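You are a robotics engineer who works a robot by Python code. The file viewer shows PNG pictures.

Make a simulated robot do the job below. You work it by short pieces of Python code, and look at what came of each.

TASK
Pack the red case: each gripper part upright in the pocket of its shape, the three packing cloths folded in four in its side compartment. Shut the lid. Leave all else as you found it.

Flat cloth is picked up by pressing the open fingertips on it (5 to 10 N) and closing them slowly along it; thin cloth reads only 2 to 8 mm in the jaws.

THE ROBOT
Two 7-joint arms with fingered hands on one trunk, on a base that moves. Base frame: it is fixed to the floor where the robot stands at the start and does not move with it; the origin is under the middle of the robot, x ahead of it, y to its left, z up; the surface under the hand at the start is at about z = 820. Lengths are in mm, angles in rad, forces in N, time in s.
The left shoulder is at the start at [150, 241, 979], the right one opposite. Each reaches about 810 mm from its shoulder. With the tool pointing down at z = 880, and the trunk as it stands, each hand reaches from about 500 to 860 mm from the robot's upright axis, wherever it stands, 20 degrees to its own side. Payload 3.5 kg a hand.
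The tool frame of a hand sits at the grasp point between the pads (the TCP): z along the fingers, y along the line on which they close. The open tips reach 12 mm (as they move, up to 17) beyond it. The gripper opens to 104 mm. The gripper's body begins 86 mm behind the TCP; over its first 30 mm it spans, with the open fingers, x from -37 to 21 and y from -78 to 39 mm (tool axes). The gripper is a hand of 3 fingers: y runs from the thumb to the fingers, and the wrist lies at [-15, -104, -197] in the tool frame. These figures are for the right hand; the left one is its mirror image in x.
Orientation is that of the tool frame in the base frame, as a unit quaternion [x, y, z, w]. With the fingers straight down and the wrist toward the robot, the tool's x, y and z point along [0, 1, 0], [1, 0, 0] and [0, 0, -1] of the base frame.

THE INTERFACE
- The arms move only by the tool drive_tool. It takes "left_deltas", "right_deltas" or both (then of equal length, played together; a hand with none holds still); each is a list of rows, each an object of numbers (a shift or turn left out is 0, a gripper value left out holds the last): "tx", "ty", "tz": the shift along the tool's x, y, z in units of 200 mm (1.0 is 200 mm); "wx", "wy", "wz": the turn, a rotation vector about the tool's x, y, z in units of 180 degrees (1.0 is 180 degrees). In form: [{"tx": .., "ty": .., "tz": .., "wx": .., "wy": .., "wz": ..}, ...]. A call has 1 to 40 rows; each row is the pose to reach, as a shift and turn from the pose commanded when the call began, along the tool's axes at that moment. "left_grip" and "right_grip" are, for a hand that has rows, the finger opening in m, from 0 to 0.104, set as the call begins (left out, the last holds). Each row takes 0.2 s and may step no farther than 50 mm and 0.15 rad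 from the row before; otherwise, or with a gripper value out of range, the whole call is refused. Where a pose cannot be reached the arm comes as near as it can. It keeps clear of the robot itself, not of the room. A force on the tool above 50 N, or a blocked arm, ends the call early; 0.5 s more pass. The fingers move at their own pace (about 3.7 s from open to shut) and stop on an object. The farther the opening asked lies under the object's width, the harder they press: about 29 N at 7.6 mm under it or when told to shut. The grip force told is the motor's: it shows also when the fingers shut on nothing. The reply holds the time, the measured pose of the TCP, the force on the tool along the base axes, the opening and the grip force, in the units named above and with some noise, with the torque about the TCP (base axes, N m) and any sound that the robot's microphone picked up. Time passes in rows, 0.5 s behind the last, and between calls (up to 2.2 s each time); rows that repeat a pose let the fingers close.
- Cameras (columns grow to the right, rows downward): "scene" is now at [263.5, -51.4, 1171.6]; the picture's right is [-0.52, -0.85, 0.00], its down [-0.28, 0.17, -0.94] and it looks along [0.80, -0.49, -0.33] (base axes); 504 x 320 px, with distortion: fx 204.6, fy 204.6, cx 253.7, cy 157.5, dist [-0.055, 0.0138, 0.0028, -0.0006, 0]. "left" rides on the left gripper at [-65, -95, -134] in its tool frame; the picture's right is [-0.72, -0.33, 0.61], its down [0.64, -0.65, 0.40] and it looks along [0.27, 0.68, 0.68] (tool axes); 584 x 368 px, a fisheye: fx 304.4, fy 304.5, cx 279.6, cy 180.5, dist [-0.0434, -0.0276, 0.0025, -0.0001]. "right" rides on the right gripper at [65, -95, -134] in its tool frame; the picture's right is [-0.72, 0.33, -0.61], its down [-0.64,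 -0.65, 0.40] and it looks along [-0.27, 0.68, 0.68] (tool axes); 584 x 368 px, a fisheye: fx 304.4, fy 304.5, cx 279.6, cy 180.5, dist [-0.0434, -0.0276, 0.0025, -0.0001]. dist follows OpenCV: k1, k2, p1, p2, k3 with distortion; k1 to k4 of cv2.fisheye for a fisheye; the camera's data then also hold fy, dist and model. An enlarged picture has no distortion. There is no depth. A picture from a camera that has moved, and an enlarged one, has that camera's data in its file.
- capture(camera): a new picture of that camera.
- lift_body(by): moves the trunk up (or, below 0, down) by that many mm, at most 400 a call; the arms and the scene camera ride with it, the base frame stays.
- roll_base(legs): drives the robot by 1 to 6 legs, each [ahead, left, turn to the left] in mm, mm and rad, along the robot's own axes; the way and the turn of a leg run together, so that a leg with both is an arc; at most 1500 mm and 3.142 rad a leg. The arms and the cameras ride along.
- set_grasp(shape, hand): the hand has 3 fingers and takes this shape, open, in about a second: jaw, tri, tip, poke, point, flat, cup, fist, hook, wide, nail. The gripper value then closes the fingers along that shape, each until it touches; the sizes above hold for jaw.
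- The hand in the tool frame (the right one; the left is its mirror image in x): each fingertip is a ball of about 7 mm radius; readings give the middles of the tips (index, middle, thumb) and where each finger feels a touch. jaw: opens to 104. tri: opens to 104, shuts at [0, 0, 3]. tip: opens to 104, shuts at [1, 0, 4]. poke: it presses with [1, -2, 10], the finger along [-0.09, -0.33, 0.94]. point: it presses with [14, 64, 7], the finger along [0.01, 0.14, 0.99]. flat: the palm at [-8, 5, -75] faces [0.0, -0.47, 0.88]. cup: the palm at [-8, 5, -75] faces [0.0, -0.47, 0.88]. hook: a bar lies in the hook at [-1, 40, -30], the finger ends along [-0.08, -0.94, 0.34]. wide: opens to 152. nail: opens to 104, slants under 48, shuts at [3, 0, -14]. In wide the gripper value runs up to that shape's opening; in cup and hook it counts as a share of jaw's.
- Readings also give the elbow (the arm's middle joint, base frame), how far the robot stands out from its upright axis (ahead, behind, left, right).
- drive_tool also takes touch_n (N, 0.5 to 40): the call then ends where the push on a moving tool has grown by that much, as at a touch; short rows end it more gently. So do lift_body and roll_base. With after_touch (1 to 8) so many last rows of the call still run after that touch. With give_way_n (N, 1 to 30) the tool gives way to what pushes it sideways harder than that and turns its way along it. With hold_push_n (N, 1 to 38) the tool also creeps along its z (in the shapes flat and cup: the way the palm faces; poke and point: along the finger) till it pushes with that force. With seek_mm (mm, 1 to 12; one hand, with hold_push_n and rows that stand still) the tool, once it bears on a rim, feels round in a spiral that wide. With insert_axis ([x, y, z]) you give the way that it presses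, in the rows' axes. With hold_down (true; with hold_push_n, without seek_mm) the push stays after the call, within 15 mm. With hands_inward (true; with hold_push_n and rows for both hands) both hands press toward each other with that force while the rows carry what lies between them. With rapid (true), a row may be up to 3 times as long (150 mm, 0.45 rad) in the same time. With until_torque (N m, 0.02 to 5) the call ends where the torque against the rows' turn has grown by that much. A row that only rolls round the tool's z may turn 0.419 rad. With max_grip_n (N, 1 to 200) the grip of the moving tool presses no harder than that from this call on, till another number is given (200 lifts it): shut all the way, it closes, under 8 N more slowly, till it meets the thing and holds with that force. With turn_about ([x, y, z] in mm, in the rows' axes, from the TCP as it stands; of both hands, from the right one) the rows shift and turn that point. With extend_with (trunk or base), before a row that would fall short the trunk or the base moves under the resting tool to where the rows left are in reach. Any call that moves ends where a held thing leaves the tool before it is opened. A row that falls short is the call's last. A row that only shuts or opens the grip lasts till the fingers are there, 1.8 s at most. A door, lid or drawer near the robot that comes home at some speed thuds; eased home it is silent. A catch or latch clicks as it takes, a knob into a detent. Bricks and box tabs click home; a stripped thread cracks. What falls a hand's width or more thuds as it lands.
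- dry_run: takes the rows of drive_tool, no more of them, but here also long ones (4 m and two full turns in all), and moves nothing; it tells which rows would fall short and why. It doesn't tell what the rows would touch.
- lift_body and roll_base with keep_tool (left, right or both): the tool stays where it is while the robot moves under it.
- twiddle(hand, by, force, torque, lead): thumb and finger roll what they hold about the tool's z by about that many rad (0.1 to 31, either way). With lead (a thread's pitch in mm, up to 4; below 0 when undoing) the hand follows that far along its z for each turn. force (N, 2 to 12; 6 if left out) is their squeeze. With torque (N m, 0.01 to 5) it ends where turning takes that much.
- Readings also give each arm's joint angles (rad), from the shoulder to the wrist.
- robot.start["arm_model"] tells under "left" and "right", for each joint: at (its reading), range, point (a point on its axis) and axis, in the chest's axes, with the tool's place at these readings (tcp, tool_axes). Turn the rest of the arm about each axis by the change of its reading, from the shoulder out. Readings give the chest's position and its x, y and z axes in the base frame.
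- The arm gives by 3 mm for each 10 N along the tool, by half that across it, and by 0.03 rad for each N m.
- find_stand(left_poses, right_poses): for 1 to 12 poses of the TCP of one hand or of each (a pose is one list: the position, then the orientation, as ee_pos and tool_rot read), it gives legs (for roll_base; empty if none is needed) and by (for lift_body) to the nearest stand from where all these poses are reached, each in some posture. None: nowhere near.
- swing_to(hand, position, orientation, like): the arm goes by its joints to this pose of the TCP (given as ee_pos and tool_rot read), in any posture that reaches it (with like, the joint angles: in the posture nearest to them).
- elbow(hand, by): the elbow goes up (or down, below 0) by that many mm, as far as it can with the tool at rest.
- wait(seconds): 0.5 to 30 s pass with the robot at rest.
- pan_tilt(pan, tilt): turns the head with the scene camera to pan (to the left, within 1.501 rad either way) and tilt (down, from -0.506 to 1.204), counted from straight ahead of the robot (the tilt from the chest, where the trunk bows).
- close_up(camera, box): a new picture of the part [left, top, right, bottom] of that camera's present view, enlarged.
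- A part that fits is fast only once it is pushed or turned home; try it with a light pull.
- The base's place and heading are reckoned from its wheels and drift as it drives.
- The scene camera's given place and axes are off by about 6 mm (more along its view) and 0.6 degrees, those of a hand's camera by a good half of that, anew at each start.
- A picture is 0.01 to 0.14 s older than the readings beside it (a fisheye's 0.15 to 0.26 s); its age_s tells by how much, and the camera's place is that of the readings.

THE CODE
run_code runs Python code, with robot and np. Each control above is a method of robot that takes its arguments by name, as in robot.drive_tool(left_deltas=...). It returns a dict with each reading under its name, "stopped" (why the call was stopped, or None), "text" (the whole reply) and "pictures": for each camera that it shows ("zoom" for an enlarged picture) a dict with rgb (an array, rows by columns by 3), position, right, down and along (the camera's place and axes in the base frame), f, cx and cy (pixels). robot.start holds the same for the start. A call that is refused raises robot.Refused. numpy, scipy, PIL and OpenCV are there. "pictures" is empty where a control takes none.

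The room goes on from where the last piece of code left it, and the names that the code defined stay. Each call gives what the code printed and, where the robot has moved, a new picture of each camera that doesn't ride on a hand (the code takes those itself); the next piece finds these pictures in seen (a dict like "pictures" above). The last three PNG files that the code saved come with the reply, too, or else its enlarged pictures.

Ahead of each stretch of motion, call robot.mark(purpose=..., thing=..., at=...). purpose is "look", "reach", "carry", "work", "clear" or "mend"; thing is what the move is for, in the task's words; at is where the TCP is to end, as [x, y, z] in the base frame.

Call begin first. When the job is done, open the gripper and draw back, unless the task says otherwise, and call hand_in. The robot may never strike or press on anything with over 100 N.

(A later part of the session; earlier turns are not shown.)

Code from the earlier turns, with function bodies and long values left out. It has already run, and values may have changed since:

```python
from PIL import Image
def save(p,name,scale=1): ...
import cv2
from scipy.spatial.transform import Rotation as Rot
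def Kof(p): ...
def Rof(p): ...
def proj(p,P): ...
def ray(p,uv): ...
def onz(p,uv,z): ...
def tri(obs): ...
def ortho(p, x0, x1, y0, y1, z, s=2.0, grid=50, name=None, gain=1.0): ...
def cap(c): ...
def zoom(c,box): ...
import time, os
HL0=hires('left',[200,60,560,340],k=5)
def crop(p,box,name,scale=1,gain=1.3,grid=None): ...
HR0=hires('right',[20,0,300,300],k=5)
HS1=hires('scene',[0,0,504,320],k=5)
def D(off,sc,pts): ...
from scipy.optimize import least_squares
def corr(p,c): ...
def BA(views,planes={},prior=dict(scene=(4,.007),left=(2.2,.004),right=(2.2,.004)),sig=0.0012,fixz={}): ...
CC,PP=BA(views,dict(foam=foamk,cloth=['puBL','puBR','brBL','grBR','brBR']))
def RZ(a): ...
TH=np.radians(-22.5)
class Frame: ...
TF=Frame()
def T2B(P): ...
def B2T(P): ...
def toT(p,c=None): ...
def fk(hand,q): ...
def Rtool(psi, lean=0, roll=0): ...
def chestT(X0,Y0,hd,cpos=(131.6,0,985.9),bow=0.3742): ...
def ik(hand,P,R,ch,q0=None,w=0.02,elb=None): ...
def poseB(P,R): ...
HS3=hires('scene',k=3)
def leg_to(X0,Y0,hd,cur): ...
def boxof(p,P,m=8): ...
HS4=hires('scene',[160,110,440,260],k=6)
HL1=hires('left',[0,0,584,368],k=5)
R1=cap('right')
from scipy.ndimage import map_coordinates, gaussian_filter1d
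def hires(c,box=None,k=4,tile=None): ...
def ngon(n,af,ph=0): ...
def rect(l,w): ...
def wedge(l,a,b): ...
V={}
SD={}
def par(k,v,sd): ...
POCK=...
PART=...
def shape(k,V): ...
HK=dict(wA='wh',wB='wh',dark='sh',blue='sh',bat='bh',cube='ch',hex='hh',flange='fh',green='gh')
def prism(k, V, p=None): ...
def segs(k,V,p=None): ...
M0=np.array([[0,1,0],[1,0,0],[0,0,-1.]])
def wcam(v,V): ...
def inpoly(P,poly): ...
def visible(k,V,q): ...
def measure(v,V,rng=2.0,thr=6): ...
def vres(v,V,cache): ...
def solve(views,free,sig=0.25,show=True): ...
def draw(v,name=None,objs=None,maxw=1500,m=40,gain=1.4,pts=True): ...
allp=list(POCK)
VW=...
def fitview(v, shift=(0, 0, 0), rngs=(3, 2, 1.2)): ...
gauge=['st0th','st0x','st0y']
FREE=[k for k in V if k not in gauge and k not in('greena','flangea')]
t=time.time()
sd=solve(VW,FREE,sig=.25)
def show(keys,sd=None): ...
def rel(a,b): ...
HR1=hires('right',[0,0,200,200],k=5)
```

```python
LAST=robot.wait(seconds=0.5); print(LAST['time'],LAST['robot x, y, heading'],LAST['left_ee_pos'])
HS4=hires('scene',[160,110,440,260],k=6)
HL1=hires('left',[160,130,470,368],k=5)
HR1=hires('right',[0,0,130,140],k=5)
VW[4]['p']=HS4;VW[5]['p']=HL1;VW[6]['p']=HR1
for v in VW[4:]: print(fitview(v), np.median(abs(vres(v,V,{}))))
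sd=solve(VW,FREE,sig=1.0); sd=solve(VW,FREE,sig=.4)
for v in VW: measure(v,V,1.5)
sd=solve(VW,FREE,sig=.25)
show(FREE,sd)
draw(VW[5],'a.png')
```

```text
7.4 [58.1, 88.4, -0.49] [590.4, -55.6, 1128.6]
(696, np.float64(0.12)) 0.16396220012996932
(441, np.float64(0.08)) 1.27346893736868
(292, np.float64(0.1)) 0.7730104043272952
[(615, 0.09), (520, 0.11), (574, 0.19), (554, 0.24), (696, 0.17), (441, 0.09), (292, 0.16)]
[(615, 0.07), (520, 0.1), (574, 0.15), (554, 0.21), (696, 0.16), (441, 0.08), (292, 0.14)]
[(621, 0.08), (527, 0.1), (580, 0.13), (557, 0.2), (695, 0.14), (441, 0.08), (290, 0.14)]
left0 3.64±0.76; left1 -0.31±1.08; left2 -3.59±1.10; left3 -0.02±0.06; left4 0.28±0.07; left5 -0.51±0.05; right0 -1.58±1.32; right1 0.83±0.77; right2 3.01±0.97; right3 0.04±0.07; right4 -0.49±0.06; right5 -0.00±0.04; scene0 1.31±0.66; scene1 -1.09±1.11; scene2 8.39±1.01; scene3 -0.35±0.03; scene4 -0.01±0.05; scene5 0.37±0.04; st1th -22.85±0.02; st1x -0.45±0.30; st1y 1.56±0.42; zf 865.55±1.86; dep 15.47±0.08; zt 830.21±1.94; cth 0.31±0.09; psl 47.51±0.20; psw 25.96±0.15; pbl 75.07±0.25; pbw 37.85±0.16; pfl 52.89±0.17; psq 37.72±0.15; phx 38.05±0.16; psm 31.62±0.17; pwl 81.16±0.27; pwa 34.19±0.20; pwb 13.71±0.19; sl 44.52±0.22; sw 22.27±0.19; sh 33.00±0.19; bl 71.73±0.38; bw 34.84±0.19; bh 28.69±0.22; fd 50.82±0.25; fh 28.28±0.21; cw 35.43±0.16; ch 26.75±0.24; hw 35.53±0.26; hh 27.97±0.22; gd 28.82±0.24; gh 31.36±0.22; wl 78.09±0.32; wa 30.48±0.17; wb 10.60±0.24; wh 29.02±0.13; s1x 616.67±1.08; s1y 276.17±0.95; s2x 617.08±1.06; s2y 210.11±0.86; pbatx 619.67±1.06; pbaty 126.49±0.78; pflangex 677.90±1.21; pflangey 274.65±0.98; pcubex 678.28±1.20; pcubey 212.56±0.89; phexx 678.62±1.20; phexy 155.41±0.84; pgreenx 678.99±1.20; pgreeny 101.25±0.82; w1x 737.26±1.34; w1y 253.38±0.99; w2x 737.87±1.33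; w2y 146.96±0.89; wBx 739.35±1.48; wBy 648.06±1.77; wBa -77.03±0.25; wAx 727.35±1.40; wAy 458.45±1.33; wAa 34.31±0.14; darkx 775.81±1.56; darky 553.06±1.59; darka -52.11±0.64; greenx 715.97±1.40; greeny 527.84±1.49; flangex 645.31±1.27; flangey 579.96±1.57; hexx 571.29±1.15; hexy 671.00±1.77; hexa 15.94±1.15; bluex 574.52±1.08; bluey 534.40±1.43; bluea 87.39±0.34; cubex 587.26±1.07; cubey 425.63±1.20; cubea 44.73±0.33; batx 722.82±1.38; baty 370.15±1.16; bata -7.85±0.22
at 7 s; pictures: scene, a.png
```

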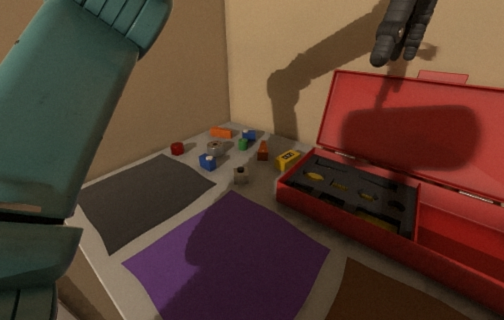

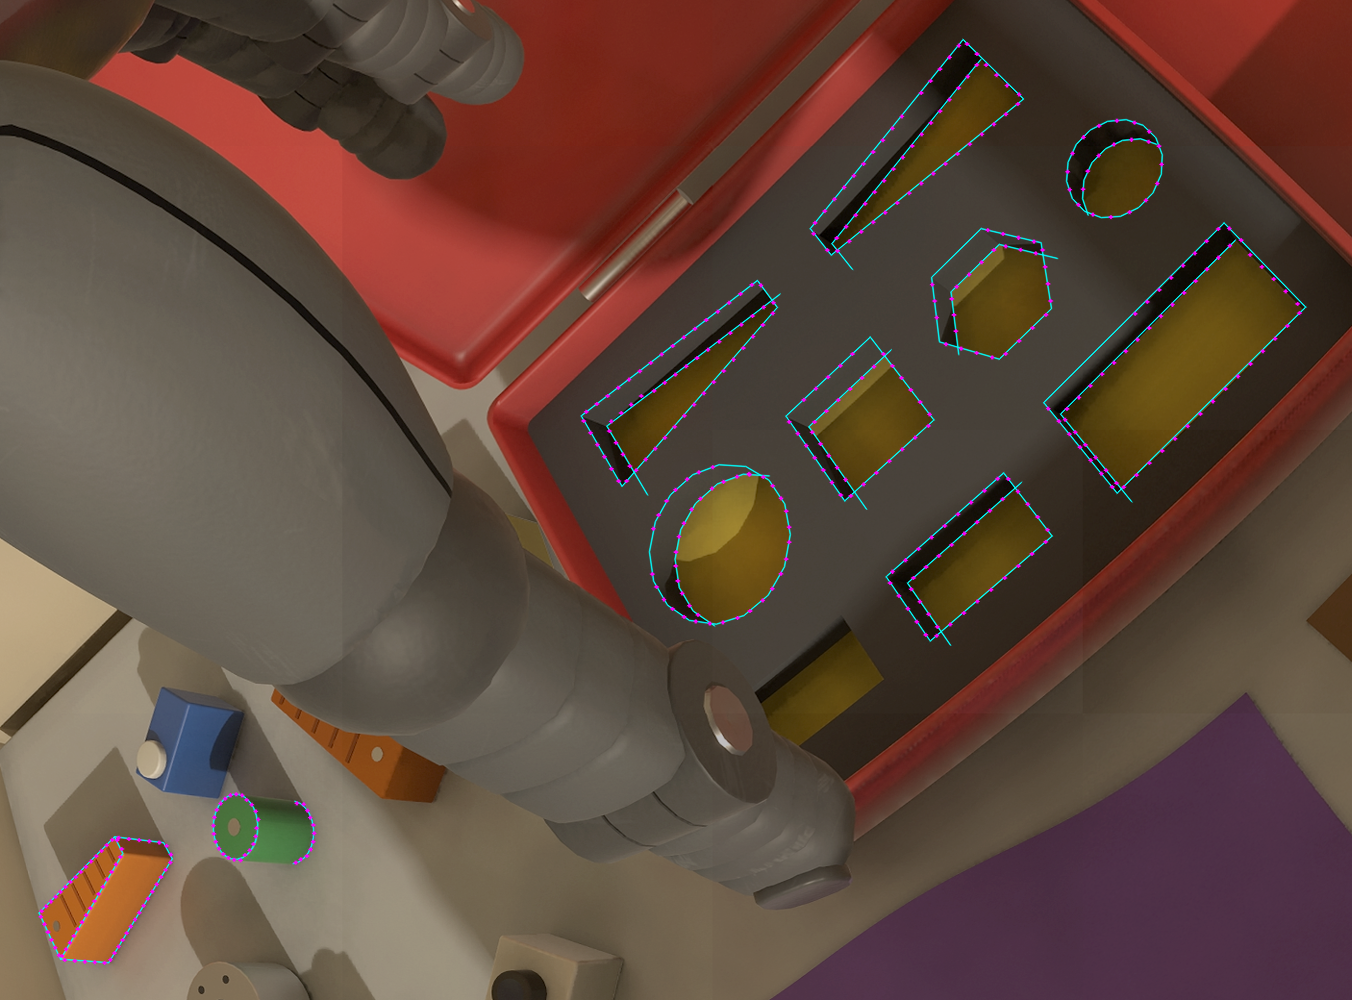

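```python
from scipy.spatial.transform import Slerp
from scipy.interpolate import CubicSpline, PchipInterpolator
ST=1
def setTF(): TF.th=V[f'st{ST}th']; TF.t=np.array([V[f'st{ST}x'],V[f'st{ST}y'],0])
setTF()
def toolB(h,r=None):
    r=r or LAST; return np.array(r[h+'_ee_pos'],float),Rot.from_quat(r[h+'_tool_rot']).as_matrix()
def tool(h,r=None):
    P,R=toolB(h,r); return B2T(P),RZ(-TF.th)@R
def psi_of(R): return np.degrees(np.arctan2(R[1,1],R[0,1]))
def rows_from(h,poses):
    P0,R0=tool(h); out=[]
    for P,R in poses:
        d=R0.T@(np.asarray(P)-P0)/200; w=Rot.from_matrix(R0.T@R).as_rotvec()/np.pi
        out.append(dict(tx=float(d[0]),ty=float(d[1]),tz=float(d[2]),wx=float(w[0]),wy=float(w[1]),wz=float(w[2])))
    return out
def dense(h,wps,blend=30,start=None):
    P0,R0=start or tool(h); Ps=[P0]; Rs=[R0]
    for w in wps:
        Ps.append(np.asarray(w[0],float)); Rs.append(Rs[-1] if w[1] is None else w[1])
    Ps=np.array(Ps); RR=Rot.from_matrix(np.array(Rs)); ang=(RR[:-1].inv()*RR[1:]).magnitude()
    L=np.maximum(np.maximum(np.linalg.norm(np.diff(Ps,axis=0),axis=1),ang*300),1e-3); s=np.r_[0,np.cumsum(L)]
    n=max(int(s[-1]),20); u=np.linspace(0,s[-1],n); Pd=np.stack([np.interp(u,s,Ps[:,i]) for i in range(3)],1)
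    W=(RR[0].inv()*Slerp(s,RR)(np.clip(u,0,s[-1]))).as_rotvec(); A=np.c_[Pd,W]
    if len(wps)>1 and blend>0:
        k=int(min(blend*n/s[-1],n-1,L[0]*n/s[-1],L[-1]*n/s[-1]))
        if k>=2:
            ext=np.r_[2*A[0]-A[k:0:-1],A,2*A[-1]-A[-2:-k-2:-1]]; ker=np.bartlett(2*k+1); ker/=ker.sum()
            A=np.stack([np.convolve(ext[:,i],ker,'valid') for i in range(6)],1)
    return u,A,R0
def profile(Ltot,v,acc,n=None):
    # row ends along the way, easing in and out; v mm per row
    if n is None:
        n=1
        while sum(min(v,acc*(i+.5),acc*(n-i-.5)) for i in range(n))<Ltot: n+=1
    w=np.array([min(v,acc*(i+.5),acc*(n-i-.5)) for i in range(n)]); return np.cumsum(w)/w.sum()
def path(h,wps,v=42,acc=18,blend=30,n=None,start=None):
    u,A,R0=dense(h,wps,blend,start); f=profile(u[-1],v,acc,n)*u[-1]
    B=np.stack([np.interp(f,u,A[:,i]) for i in range(6)],1)
    return [(b[:3],R0@Rot.from_rotvec(b[3:]).as_matrix()) for b in B]
def status(h,r=None):
    r=r or LAST; P,R=tool(h,r); F=RZ(-TF.th)@np.array(r[h+'_wrist_force'])
    print(f"t={r['time']} {h} P={P.round(1)} psi={psi_of(R):.1f} zax={R[:,2].round(3)} F={F.round(1)} gap={r[h+'_finger_gap']} gf={r[h+'_finger_force']} tips={r[h+'_fingertips']} elbow={B2T(r[h+'_elbow']).round(0)} q={np.round(r[h+'_joint angles'],2).tolist()} stop={r['stopped']}")
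    extra=[l for l in r['text'].split('\n') if not l.startswith(('time','left_ee','right_ee','left_tool','right_tool','left_wrist_force:','right_wrist_force:','left_ft','right_ft','left_finger_','right_finger_','left_fingertips','right_fingertips','left_shape','right_shape','left_joint','right_joint','left_elbow','right_elbow','trunk tr','robot x','stands out','chest','head pan'))]
    if extra: print('   ',extra)
def drive(L=None,Rr=None,gl=None,gr=None,quiet=False,**kw):
    global LAST
    a={}
    if L is not None: a['left_deltas']=rows_from('left',L)
    if Rr is not None: a['right_deltas']=rows_from('right',Rr)
    if gl is not None: a['left_grip']=float(gl)/1000
    if gr is not None: a['right_grip']=float(gr)/1000
    LAST=robot.drive_tool(**a,**kw)
    if not quiet:
        if L is not None: status('left')
        if Rr is not None: status('right')
    return LAST
def dry(L=None,Rr=None):
    a={}
    if L is not None: a['left_deltas']=rows_from('left',L)
    if Rr is not None: a['right_deltas']=rows_from('right',Rr)
    t=robot.dry_run(**a)['text']; print('dry:',t); return t
def mark(p,thing,P): robot.mark(purpose=p,thing=thing,at=[round(float(x),1) for x in T2B(P)])
status('left');status('right')
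def partP(k,along=0):
    a=np.radians(V[k+'a']); return np.array([V[k+'x']+along*np.cos(a),V[k+'y']+along*np.sin(a),V['zt']+V[HK[k]]])
Rg=Rtool(V['wBa']+90-7.3)
Pg=partP('wB',-5)-Rg[:,0]*2
pp=path('left',[((690,540,1020),Rg),(Pg+[0,0,60],Rg)],blend=120)
print(len(pp),Pg); dry(pp)
```

```text
t=7.4 left P=[ 566.7  176.8 1128.6] psi=-5.3 zax=[ 0.  0. -1.] F=[ 0.3 -0.3  0.1] gap=103.7 gf=0.0 tips=[[-5.9, 57.6, 2.7], [10.5, 59.6, 4.1], [-0.2, -59.2, 1.3]] elbow=[ 399.  428. 1175.] q=[2.7, 0.49, -1.39, 1.52, 1.66, -1.81, 1.05] stop=None
    ['left_mean force: [0.19, -0.42, 0.02]', 'right_mean force: [-0.68, 0.55, -0.02]']
t=7.4 right P=[ 468.2 -246.6 1168.2] psi=-5.3 zax=[ 0.  0. -1.] F=[-0.8  0.2  0.1] gap=103.7 gf=0.0 tips=[[6.3, 57.8, 2.2], [-11.3, 59.4, 4.3], [0.2, -59.1, 2.2]] elbow=[ 256. -381. 1141.] q=[2.81, 0.91, -1.3, 1.55, -1.43, 2.01, -2.44] stop=None
    ['left_mean force: [0.19, -0.42, 0.02]', 'right_mean force: [-0.68, 0.55, -0.02]']
16 [738.42640502 650.94426606 859.23013603]
dry: every row is in reach
left fingertips at the last pose, as now bent (base frame): [[986.0, 292.0, 917.0], [992.0, 308.0, 916.0], [876.0, 332.0, 918.0]]
at 7 s; pictures: scene
```

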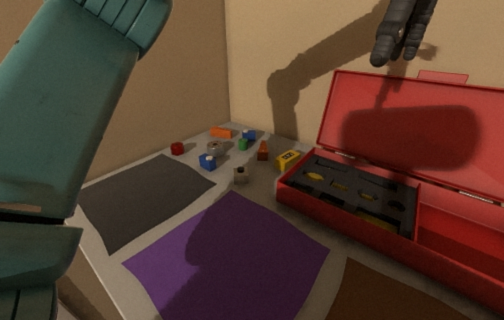

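```python
mark('reach','orange finger part (far left)',Pg)
drive(pp,gl=44)
def boxobj(c,objs,m=10):
    p=cap(c); q=wcam(dict(cam=c,st=ST,p=p,tool=toolB('left')),V)
    U=np.concatenate([proj(q,np.concatenate(prism(k,V,q))) for k in objs]); U=U[U[:,0]>-1e3]
    return [U[:,0].min()-m,U[:,1].min()-m,U[:,0].max()+m,U[:,1].max()+m]
def look(c,objs,k=None,m=10,box=None):
    k=k or (6 if c=='scene' else 4)
    p=hires(c,box or boxobj(c,objs,m),k=k)
    return dict(cam=c,st=ST,p=p,obj=list(objs),tool=toolB('left'))
v=look('left',['wB'],box=[0,0,584,368],k=3)
v['obj']=['wB','dark','green','flange','wA','hex','bat']
draw(v,'a.png',m=400)
vs=look('scene',['wB'],box=[150,40,330,180],k=6)
crop(vs['p'],vs['p']['box'],'b.png',1.2)
```

```text
t=11.0 left P=[738.3 651.1 919.5] psi=5.6 zax=[-0.006  0.001 -1.   ] F=[-0.1 -0.4  0.1] gap=44.2 gf=0.2 tips=[[-5.8, 29.9, 3.7], [11.2, 28.9, 4.4], [0.5, -29.2, 3.4]] elbow=[ 387.  552. 1034.] q=[2.24, 1.01, -1.5, 0.65, 1.52, -1.26, -0.19] stop=None
    ["left joints allow a turn about the tool's z of: [0.175, -1.222]"]
at 11 s; pictures: scene, a.png, b.png
```

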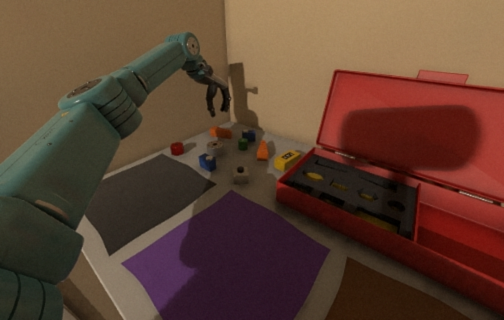

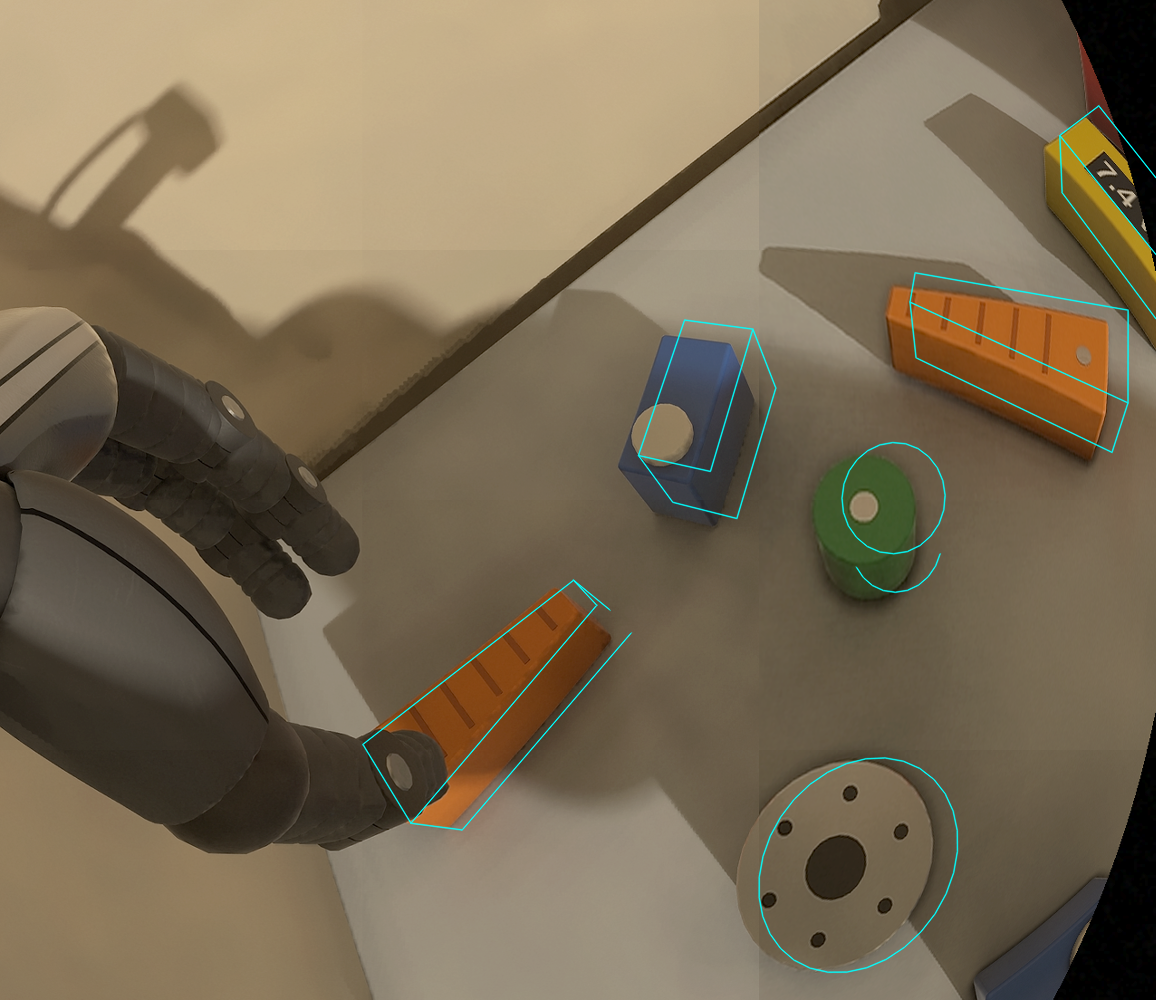

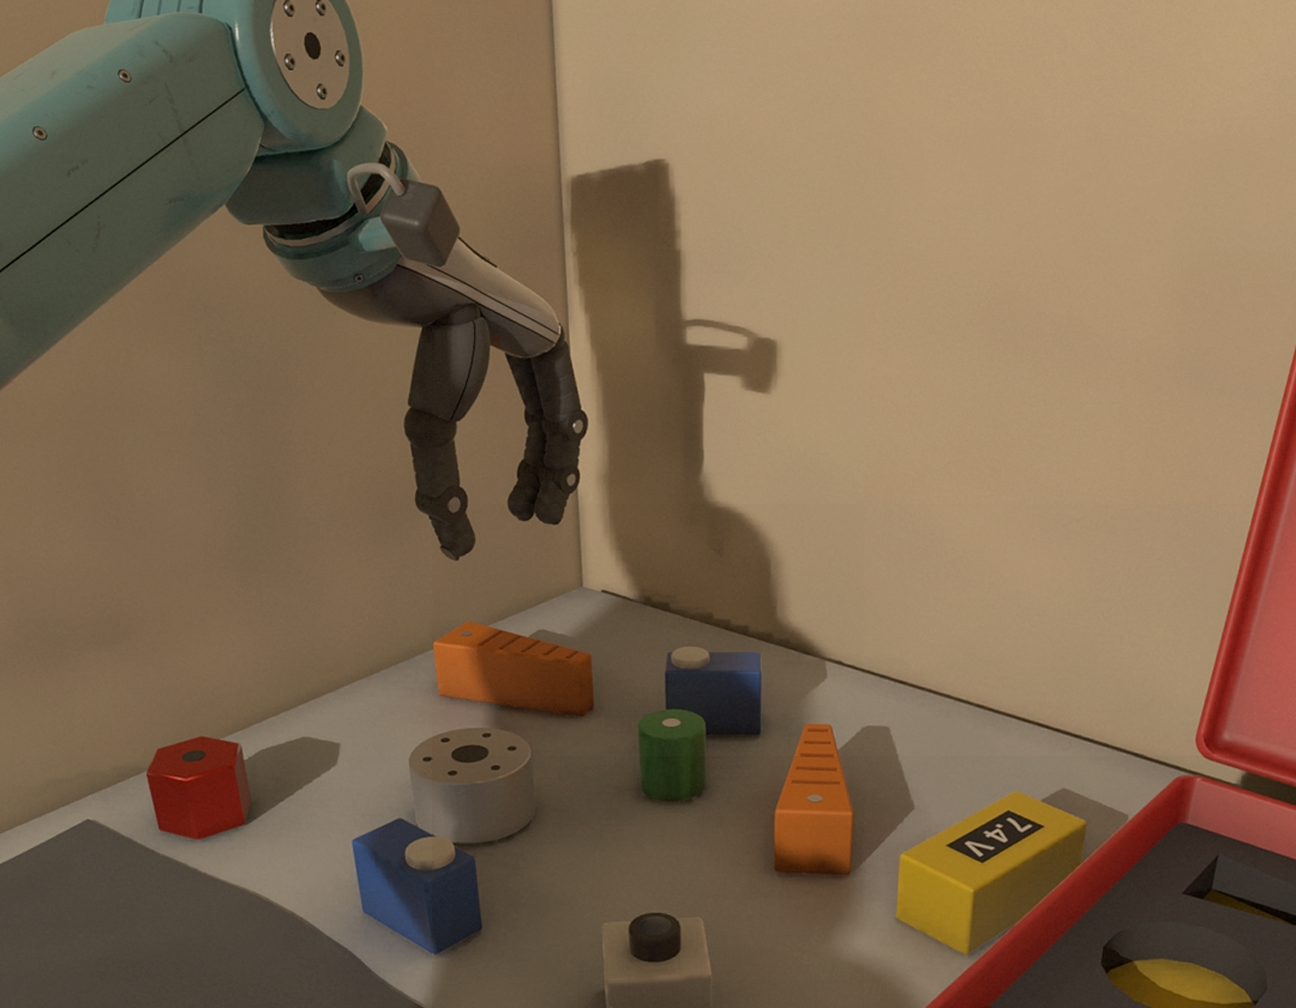

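```python
v1=v
LAST=robot.wait(seconds=0.5); status('left')
v2=look('left',['wB'],box=[150,20,584,368],k=3); v2['obj']=['wB','dark','green','flange','wA']
v1['obj']=v2['obj']
def fitview(v,shift=(0,0,0),rngs=(3,2,1.2),rep=False):
    c=v['cam']; keys=[f'{c}{i}' for i in range(6)]; old={k:V[k] for k in keys}; osd={k:SD[k] for k in keys}; q0=wcam(v,V)
    d=Rof(q0)@np.array(shift,float)
    for i in range(3): V[keys[i]]+=d[i]
    for k in keys: SD[k]=(V[k],osd[k][1]*3)
    for rg in rngs:
        measure(v,V,rg); solve([v],keys,sig=rg/4,show=False)
    measure(v,V,rngs[-1]); e=np.median(abs(vres(v,V,{}))); q=wcam(v,V); V.update(old); SD.update(osd)
    if rep: print('cam',q['position'].round(2),'off',(q['position']-q0['position']).round(2),np.degrees(Rot.from_matrix(Rof(q).T@Rof(q0)).as_rotvec()).round(2))
    return len(v['obs']),round(float(e),2)
print(fitview(v1,(0,-7,0),rep=True),fitview(v2,(0,-7,0),rep=True))
# each view gets its own small pose noise
NV=[0]
def addnoise(v,t=.35,r=.0012):
    if 'id' in v: return
    v['id']=NV[0]; NV[0]+=1
    for i in range(6): par(f"v{v['id']}_{i}",0,t if i<3 else r)
def nkeys(vs): return [f"v{v['id']}_{i}" for v in vs for i in range(6)]
def wcam(v,V):
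    c,s=v['cam'],v['st']; cc=np.array([V[f'{c}{i}'] for i in range(6)])
    if 'id' in v: cc=cc+np.array([V[f"v{v['id']}_{i}"] for i in range(6)])
    q=corr(v['p'],cc); R=RZ(V[f'st{s}th']); t=np.array([V[f'st{s}x'],V[f'st{s}y'],0])
    q['position']=(q['position']-t)@R
    for k in('right','down','along'): q[k]=q[k]@R
    if 'tool' in v: q['hand']=((v['tool'][0]-t)@R, R.T@v['tool'][1]@M0)
    return q
VW.append(v2)
for v in VW: addnoise(v)
t=time.time()
for sg in(2,.6): sd=solve(VW,FREE+nkeys(VW),sig=sg)
for v in VW: measure(v,V,1.2)
sd=solve(VW,FREE+nkeys(VW),sig=.25); print(time.time()-t)
show(FREE,sd)
for v in VW: show(nkeys([v]))
draw(v2,'a.png')
```

```text
t=11.5 left P=[738.3 651.2 919.6] psi=5.8 zax=[-0.005  0.003 -1.   ] F=[-0.2 -0.6  0.1] gap=44.2 gf=0.0 tips=[[-5.8, 29.9, 3.7], [11.2, 28.9, 4.4], [0.5, -29.2, 3.4]] elbow=[ 387.  553. 1034.] q=[2.24, 1.01, -1.5, 0.66, 1.52, -1.26, -0.19] stop=None
    ['left_mean force: [-0.24, -0.53, 0.19]', 'right_mean force: [-0.2, -0.06, 0.41]']
cam [ 643.18  567.09 1060.5 ] off [-3.9  -5.96  5.57] [-0.13  0.15 -0.23]
cam [ 645.03  568.05 1059.02] off [-1.99 -4.87  4.2 ] [-0.    0.28 -0.14]
(228, 0.25) (229, 0.24)
[(621, 0.13), (527, 0.14), (580, 0.28), (557, 0.2), (695, 0.17), (441, 0.08), (290, 0.14), (229, 0.3)]
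[(621, 0.09), (527, 0.09), (580, 0.16), (557, 0.17), (695, 0.13), (441, 0.08), (290, 0.13), (229, 0.19)]
[(623, 0.07), (524, 0.08), (581, 0.13), (562, 0.17), (718, 0.1), (441, 0.07), (293, 0.11), (231, 0.14)]
29.20947790145874
left0 2.11±0.95; left1 1.33±1.16; left2 -1.54±1.15; left3 -0.03±0.07; left4 0.18±0.08; left5 -0.42±0.08; right0 0.58±1.37; right1 1.04±0.99; right2 3.60±1.10; right3 0.16±0.08; right4 -0.38±0.08; right5 0.05±0.08; scene0 0.19±0.80; scene1 2.00±1.21; scene2 11.07±1.08; scene3 -0.39±0.05; scene4 0.06±0.07; scene5 0.44±0.07; st1th -22.84±0.05; st1x 0.43±0.47; st1y 2.09±0.66; zf 859.38±1.49; dep 15.66±0.07; zt 823.73±1.47; cth 0.36±0.11; psl 48.08±0.16; psw 26.27±0.14; pbl 76.00±0.18; pbw 38.34±0.13; pfl 53.49±0.12; psq 38.16±0.12; phx 38.49±0.13; psm 31.98±0.15; pwl 82.05±0.20; pwa 34.55±0.18; pwb 13.90±0.18; sl 44.98±0.17; sw 22.67±0.16; sh 33.17±0.15; bl 72.32±0.33; bw 35.22±0.17; bh 29.07±0.21; fd 51.20±0.17; fh 28.73±0.17; cw 35.75±0.14; ch 27.24±0.24; hw 35.78±0.25; hh 28.30±0.21; gd 29.25±0.18; gh 31.17±0.17; wl 78.86±0.22; wa 30.85±0.14; wb 10.84±0.20; wh 29.21±0.11; s1x 619.11±0.88; s1y 279.08±0.90; s2x 619.59±0.87; s2y 212.26±0.89; pbatx 622.28±0.88; pbaty 127.61±0.88; pflangex 681.08±0.92; pflangey 277.53±0.93; pcubex 681.54±0.91; pcubey 214.74±0.92; phexx 681.96±0.92; phexy 156.90±0.92; pgreenx 682.38±0.93; pgreeny 102.07±0.92; w1x 741.15±0.96; w1y 256.05±0.98; w2x 741.90±0.97; w2y 148.34±0.97; wBx 742.75±1.13; wBy 654.69±1.14; wBa -77.01±0.22; wAx 730.93±0.99; wAy 463.34±1.03; wAa 34.39±0.14; darkx 779.70±1.09; darky 559.07±1.11; darka -51.21±0.49; greenx 719.80±1.03; greeny 533.86±1.05; flangex 647.42±1.02; flangey 585.41±1.02; hexx 572.66±1.10; hexy 677.28±1.12; hexa 16.29±1.14; bluex 576.24±0.97; bluey 539.66±0.97; bluea 87.21±0.32; cubex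 589.14±0.92; cubey 429.77±0.93; cubea 44.70±0.33; batx 726.18±0.97; baty 373.96±0.99; bata -7.79±0.23
v0_0 0.13; v0_1 0.17; v0_2 0.30; v0_3 0.02; v0_4 0.02; v0_5 -0.01
v1_0 -0.16; v1_1 -0.10; v1_2 0.04; v1_3 0.02; v1_4 0.01; v1_5 -0.01
v2_0 0.24; v2_1 0.19; v2_2 -0.32; v2_3 -0.00; v2_4 -0.03; v2_5 0.02
v3_0 -0.01; v3_1 0.03; v3_2 0.10; v3_3 0.01; v3_4 -0.00; v3_5 -0.00
v4_0 -0.23; v4_1 -0.21; v4_2 0.24; v4_3 -0.02; v4_4 0.03; v4_5 0.00
v5_0 -0.09; v5_1 -0.10; v5_2 0.05; v5_3 -0.02; v5_4 0.05; v5_5 -0.01
v6_0 0.18; v6_1 0.12; v6_2 0.04; v6_3 -0.01; v6_4 -0.05; v6_5 0.02
v7_0 0.01; v7_1 -0.03; v7_2 -0.39; v7_3 -0.01; v7_4 -0.04; v7_5 -0.02
at 12 s; pictures: scene, a.png
```

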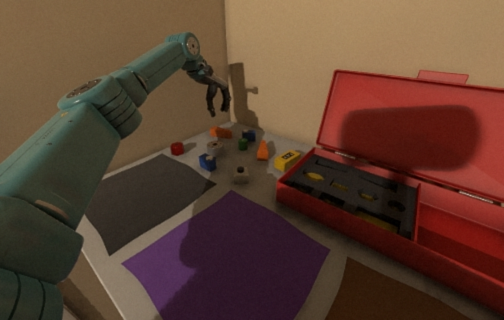

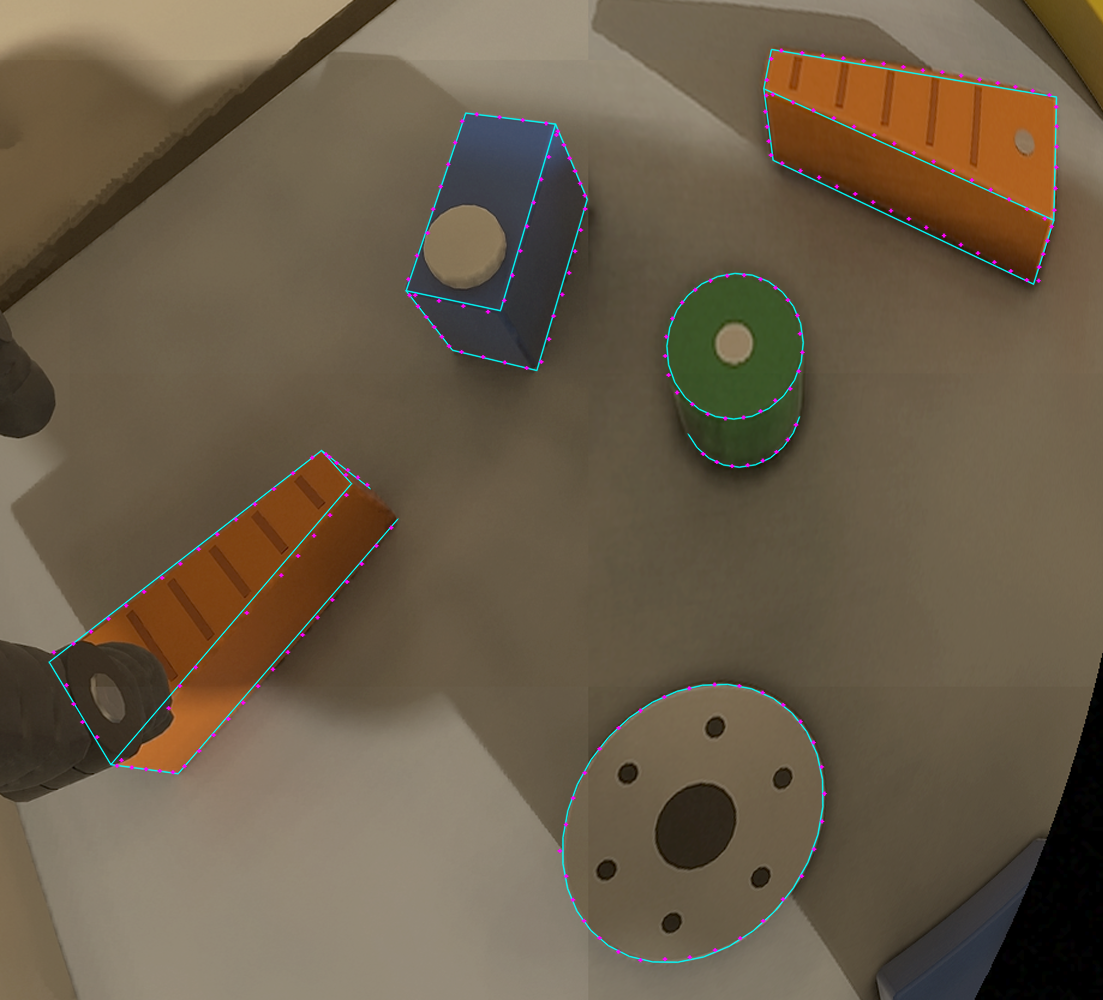

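```python
setTF()
def profile(Ltot,v,acc,n=None):
    wf=lambda n:np.array([min(v,acc*(i+.5),acc*(n-i-1.0) if i<n-1 else .8) for i in range(n)])
    if n is None:
        n=2
        while wf(n).sum()<Ltot: n+=1
    w=wf(n); return np.cumsum(w)/w.sum()
def hold(h,n=1): P,R=tool(h); return [(P,R)]*n
def zero_rows(n=1): return [dict(tx=0.)]*n
def grip(h,g,n=1,**kw):
    global LAST
    LAST=robot.drive_tool(**{h+'_deltas':zero_rows(n),h+'_grip':g/1000},**kw); status(h); return LAST
Rg=Rtool(V['wBa']+90-7.3)
Pg=partP('wB',-6)-Rg[:,0]*1.5+[0,0,-6+3.8]
mark('reach','orange finger part (far left)',Pg)
drive(path('left',[(Pg+[0,0,25],Rg),(Pg,Rg)],v=25,acc=12,blend=20))
grip('left',0,max_grip_n=15)
def setheld(k,h='left'):
    P,R=tool(h); Rh=R@M0; c=Rh.T@(partP(k)-P); kk=k+'@held'
    for s,x in zip('xyz',c): par(kk+s,x,3)
    par(kk+'a',V[k+'a']-psi_of(R),5); par(kk+'rx',0,2); par(kk+'ry',0,2)
    return [kk+s for s in('x','y','z','a','rx','ry')]
hk=setheld('wB'); show(hk)
v=look('left',['wB@held'],m=25); draw(v,'a.png',m=100)
```

```text
t=13.0 left P=[741.7 659.4 850.5] psi=5.8 zax=[ 0.001 -0.003 -1.   ] F=[ 0.3 -0.4  0.3] gap=44.2 gf=0.1 tips=[[-5.8, 29.9, 3.7], [11.2, 28.9, 4.4], [0.5, -29.2, 3.4]] elbow=[ 380.  563. 1001.] q=[2.06, 1.08, -1.46, 0.72, 1.56, -1.12, -0.19] stop=None
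    ["left joints allow a turn about the tool's z of: [0.175, -1.396]"]
t=15.1 left P=[741.6 659.3 850.4] psi=5.8 zax=[ 0.001 -0.003 -1.   ] F=[ 0.2 -0.3  0.4] gap=19.4 gf=15.1 tips=[[-4.8, 16.2, 3.1], [10.7, 14.6, 5.0], [-0.5, -17.9, 2.2]] elbow=[ 380.  563. 1001.] q=[2.06, 1.08, -1.46, 0.72, 1.56, -1.12, -0.19] stop=None
    ['left_mean force: [0.14, -0.33, 0.58]', 'left_touch: [[-6.0, 10.9, 2.7], [10.6, 9.6, 4.4], [1.0, -12.7, 2.8]]', 'right_mean force: [-0.19, -0.12, 0.44]', "left joints allow a turn about the tool's z of: [0.175, -1.396]"]
wB@heldx 0.67; wB@heldy -4.68; wB@heldz 2.53; wB@helda -82.77; wB@heldrx 0.00; wB@heldry 0.00
at 15 s; pictures: scene, a.png
```

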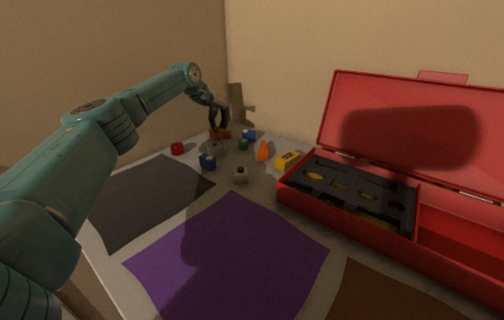

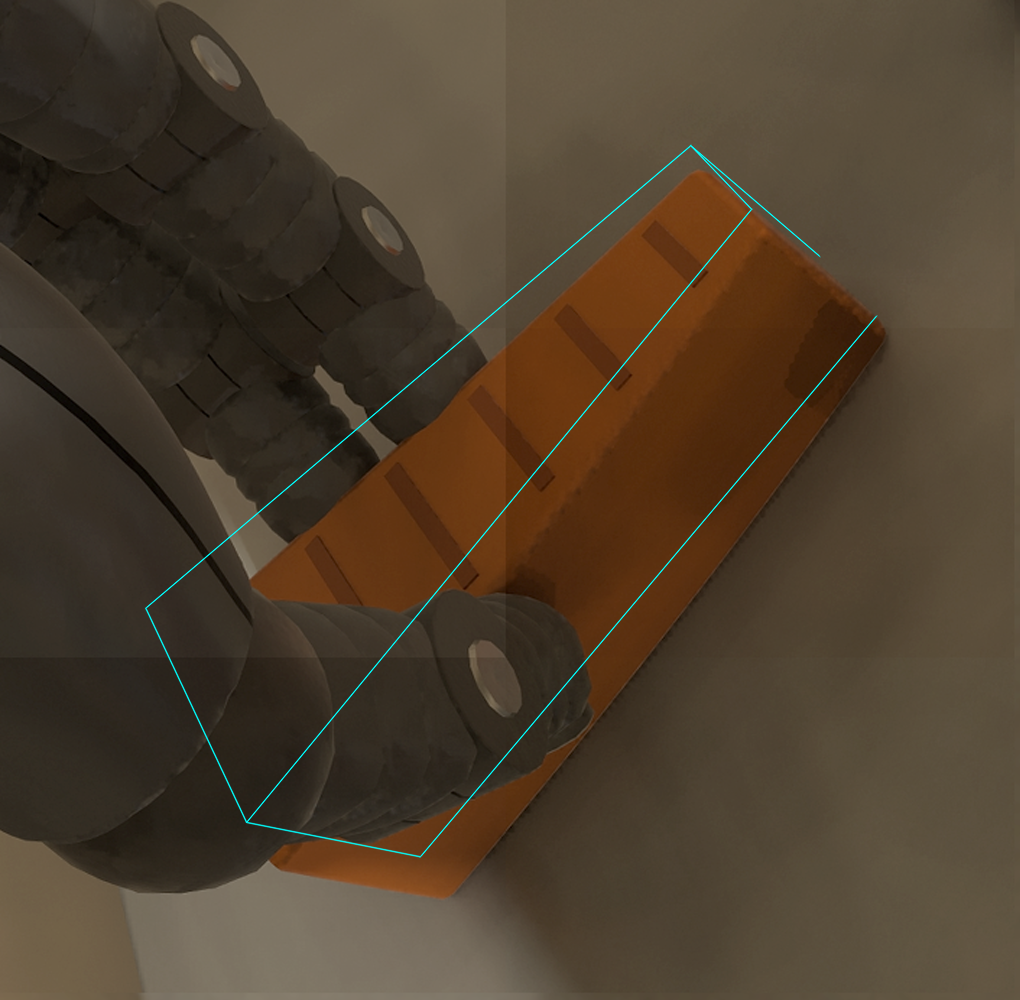

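```python
def thumbmask(v,tips=None,h='left'):
    q=wcam(v,V); Ph,Rh=q['hand']; Rt=Rh@M0; t=np.array(tips or LAST[h+'_fingertips'])[2]
    ch=[(t,9.5),(t+[0,-9,-20],11.5),(np.array([1,-30+.45*t[1],-50]),15),(np.array([0,-45,-85]),22)]
    m=np.zeros(v['p']['rgb'].shape[:2],np.uint8)
    for (a,ra),(b,rb) in zip(ch[:-1],ch[1:]):
        for s in np.linspace(0,1,12):
            P=Ph+Rt@(a+(b-a)*s); u=proj(q,P); rr=(ra+(rb-ra)*s)*q['f']/np.linalg.norm(P-q['position'])
            cv2.circle(m,tuple(int(x) for x in u),int(rr),1,-1)
    v['mask']=m.astype(bool); return v
def fitheld(vs,k,init=None,rngs=(4,2.5,1.5,1.0),extra=[]):
    hk=[k+'@held'+s for s in('x','y','z','a','rx','ry')]
    if init: 
        for s,x in init.items(): V[k+'@held'+s]+=x
    for rg in rngs:
        for v in vs: measure(v,V,rg,thr=4)
        sd=solve(vs,hk+extra,sig=rg/4,show=False)
    print([(len(v['obs']),round(float(np.median(abs(vres(v,V,{})))),2)) for v in vs]); show(hk+extra,sd)
thumbmask(v)
fitheld([v],'wB',dict(x=-2.5,a=4))
im=draw(v,None,m=100); Image.fromarray(im).save('a.png')
mm=v['p']['rgb'].copy(); mm[v['mask']]//=2; crop(dict(rgb=mm),[500,400,1700,1300],'b.png',.8,gain=1.8)
```

```text
[(43, 0.09)]
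wB@heldx -3.58±0.77; wB@heldy -4.84±0.33; wB@heldz 1.75±0.98; wB@helda -79.41±0.74; wB@heldrx -0.11±0.80; wB@heldry 0.55±0.97
at 15 s; pictures: a.png, b.png
```

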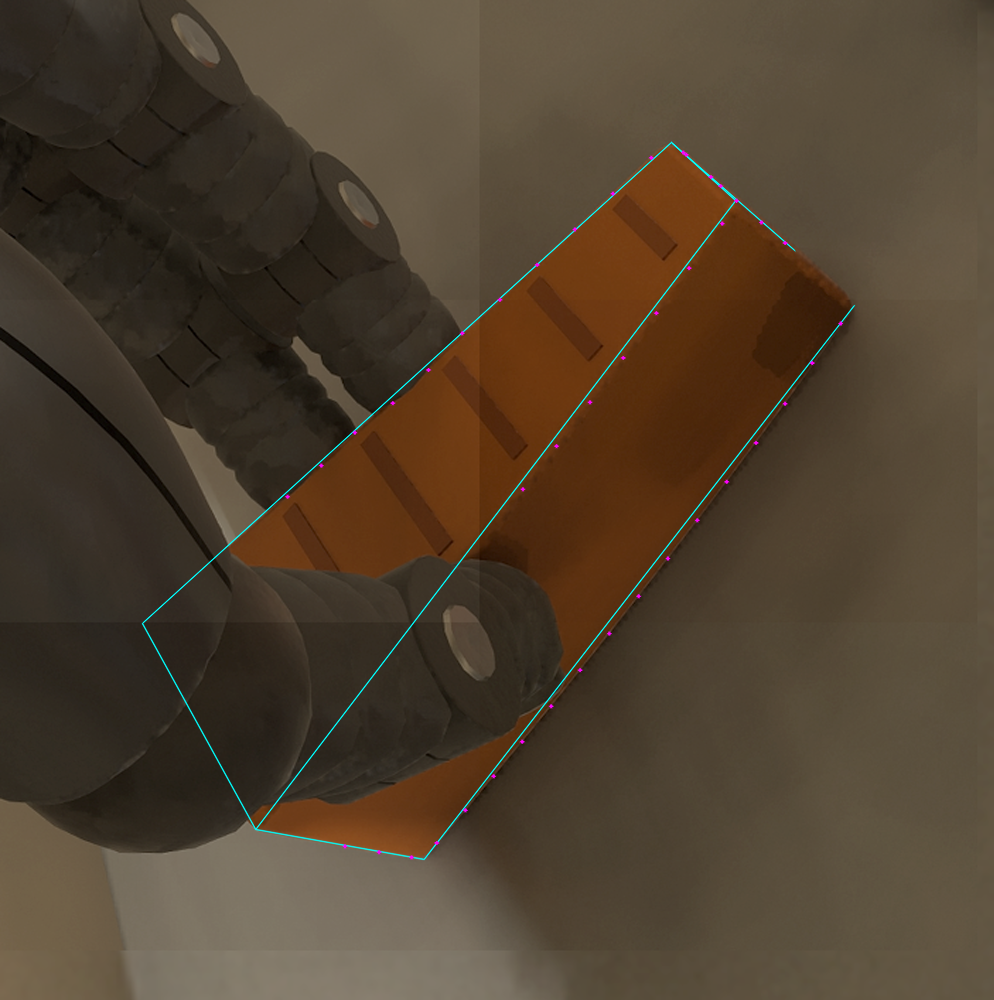

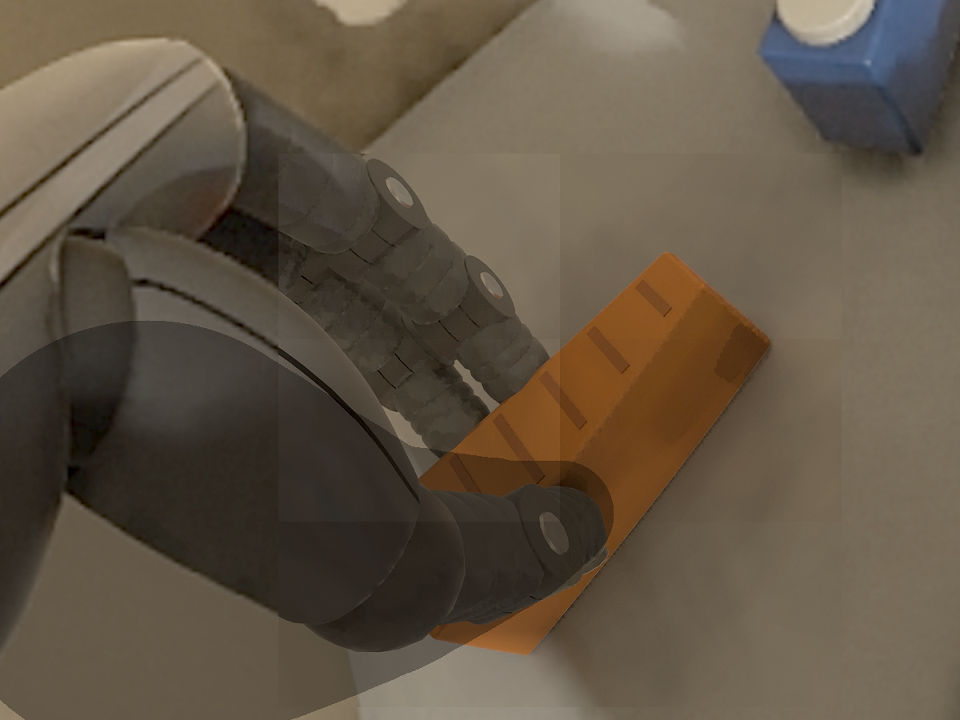

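```python
def hand_for(k,pk,above,flip=0,tilt=False):
    # hand pose that puts the held part over its pocket, its bottom 'above' mm over the foam's top
    kk=k+'@held'; h=V[HK[k]]
    Rl=Rot.from_euler('xyz',[V[kk+'rx'],V[kk+'ry'],V[kk+'a']],degrees=True).as_matrix()
    A=np.radians(POCK[pk][2]+V['cth']+flip)
    Rh=RZ(A)@Rl.T if tilt else RZ(A-np.radians(V[kk+'a']))
    bot=np.array([V[kk+'x'],V[kk+'y'],V[kk+'z']])+Rl@[0,0,-h*.75]
    P=np.array([V[pk+'x'],V[pk+'y'],V['zf']+above+h*.25])-Rh@bot
    return P,Rh@M0
VGRASP=[v]
Ph,Rh=hand_for('wB','w1',8); P0,R0=tool('left'); print(Ph,psi_of(Rh))
pp=path('left',[(P0+[0,0,55],R0),(P0+[-10,-60,90],None),(np.r_[Ph[0]-8,Ph[1]+50,940],Rh),(Ph+[0,0,25],Rh),(Ph,Rh)],blend=40)
print(np.array([p for p,_ in pp]).round(0).tolist()); dry(pp)
mark('carry','orange finger part (far left)',hand_for('wB','w1',-15.7)[0])
drive(pp)
v=thumbmask(look('left',['wB@held','w1','pflange','pcube','w2'],m=12))
vs=look('scene',['wB@held','w1','pflange','pcube','w2','phex'],m=12)
draw(v,'a.png');draw(vs,'b.png',m=200)
```

```text
[745.57506575 259.96605324 894.83709294] -10.228282154602006
[[742.0, 659.0, 859.0], [742.0, 659.0, 885.0], [739.0, 642.0, 916.0], [733.0, 607.0, 935.0], [732.0, 568.0, 940.0], [733.0, 527.0, 940.0], [734.0, 487.0, 940.0], [735.0, 446.0, 940.0], [736.0, 405.0, 940.0], [736.0, 365.0, 940.0], [737.0, 324.0, 940.0], [741.0, 286.0, 930.0], [745.0, 261.0, 912.0], [746.0, 260.0, 896.0], [746.0, 260.0, 895.0]]
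dry: every row is in reach
left fingertips at the last pose, as now bent (base frame): [[797.0, -62.0, 892.0], [806.0, -47.0, 891.0], [772.0, -38.0, 892.0]]
t=18.4 left P=[744.1 259.6 894.6] psi=-10.3 zax=[ 0.002 -0.004 -1.   ] F=[ 0.3 -0.2 -0.1] gap=19.0 gf=15.1 tips=[[-6.7, 15.1, 3.8], [10.7, 14.6, 5.0], [-0.5, -17.9, 2.2]] elbow=[ 444.  482. 1037.] q=[2.19, 0.72, -1.57, 1.47, 1.33, -1.24, 0.71] stop=None
    ['left_touch: [[-7.0, 10.8, 3.6], [10.9, 9.7, 4.0], [1.3, -13.1, 2.5]]', "left joints allow a turn about the tool's z of: [1.396, -1.745]"]
at 18 s; pictures: scene, a.png, b.png
```

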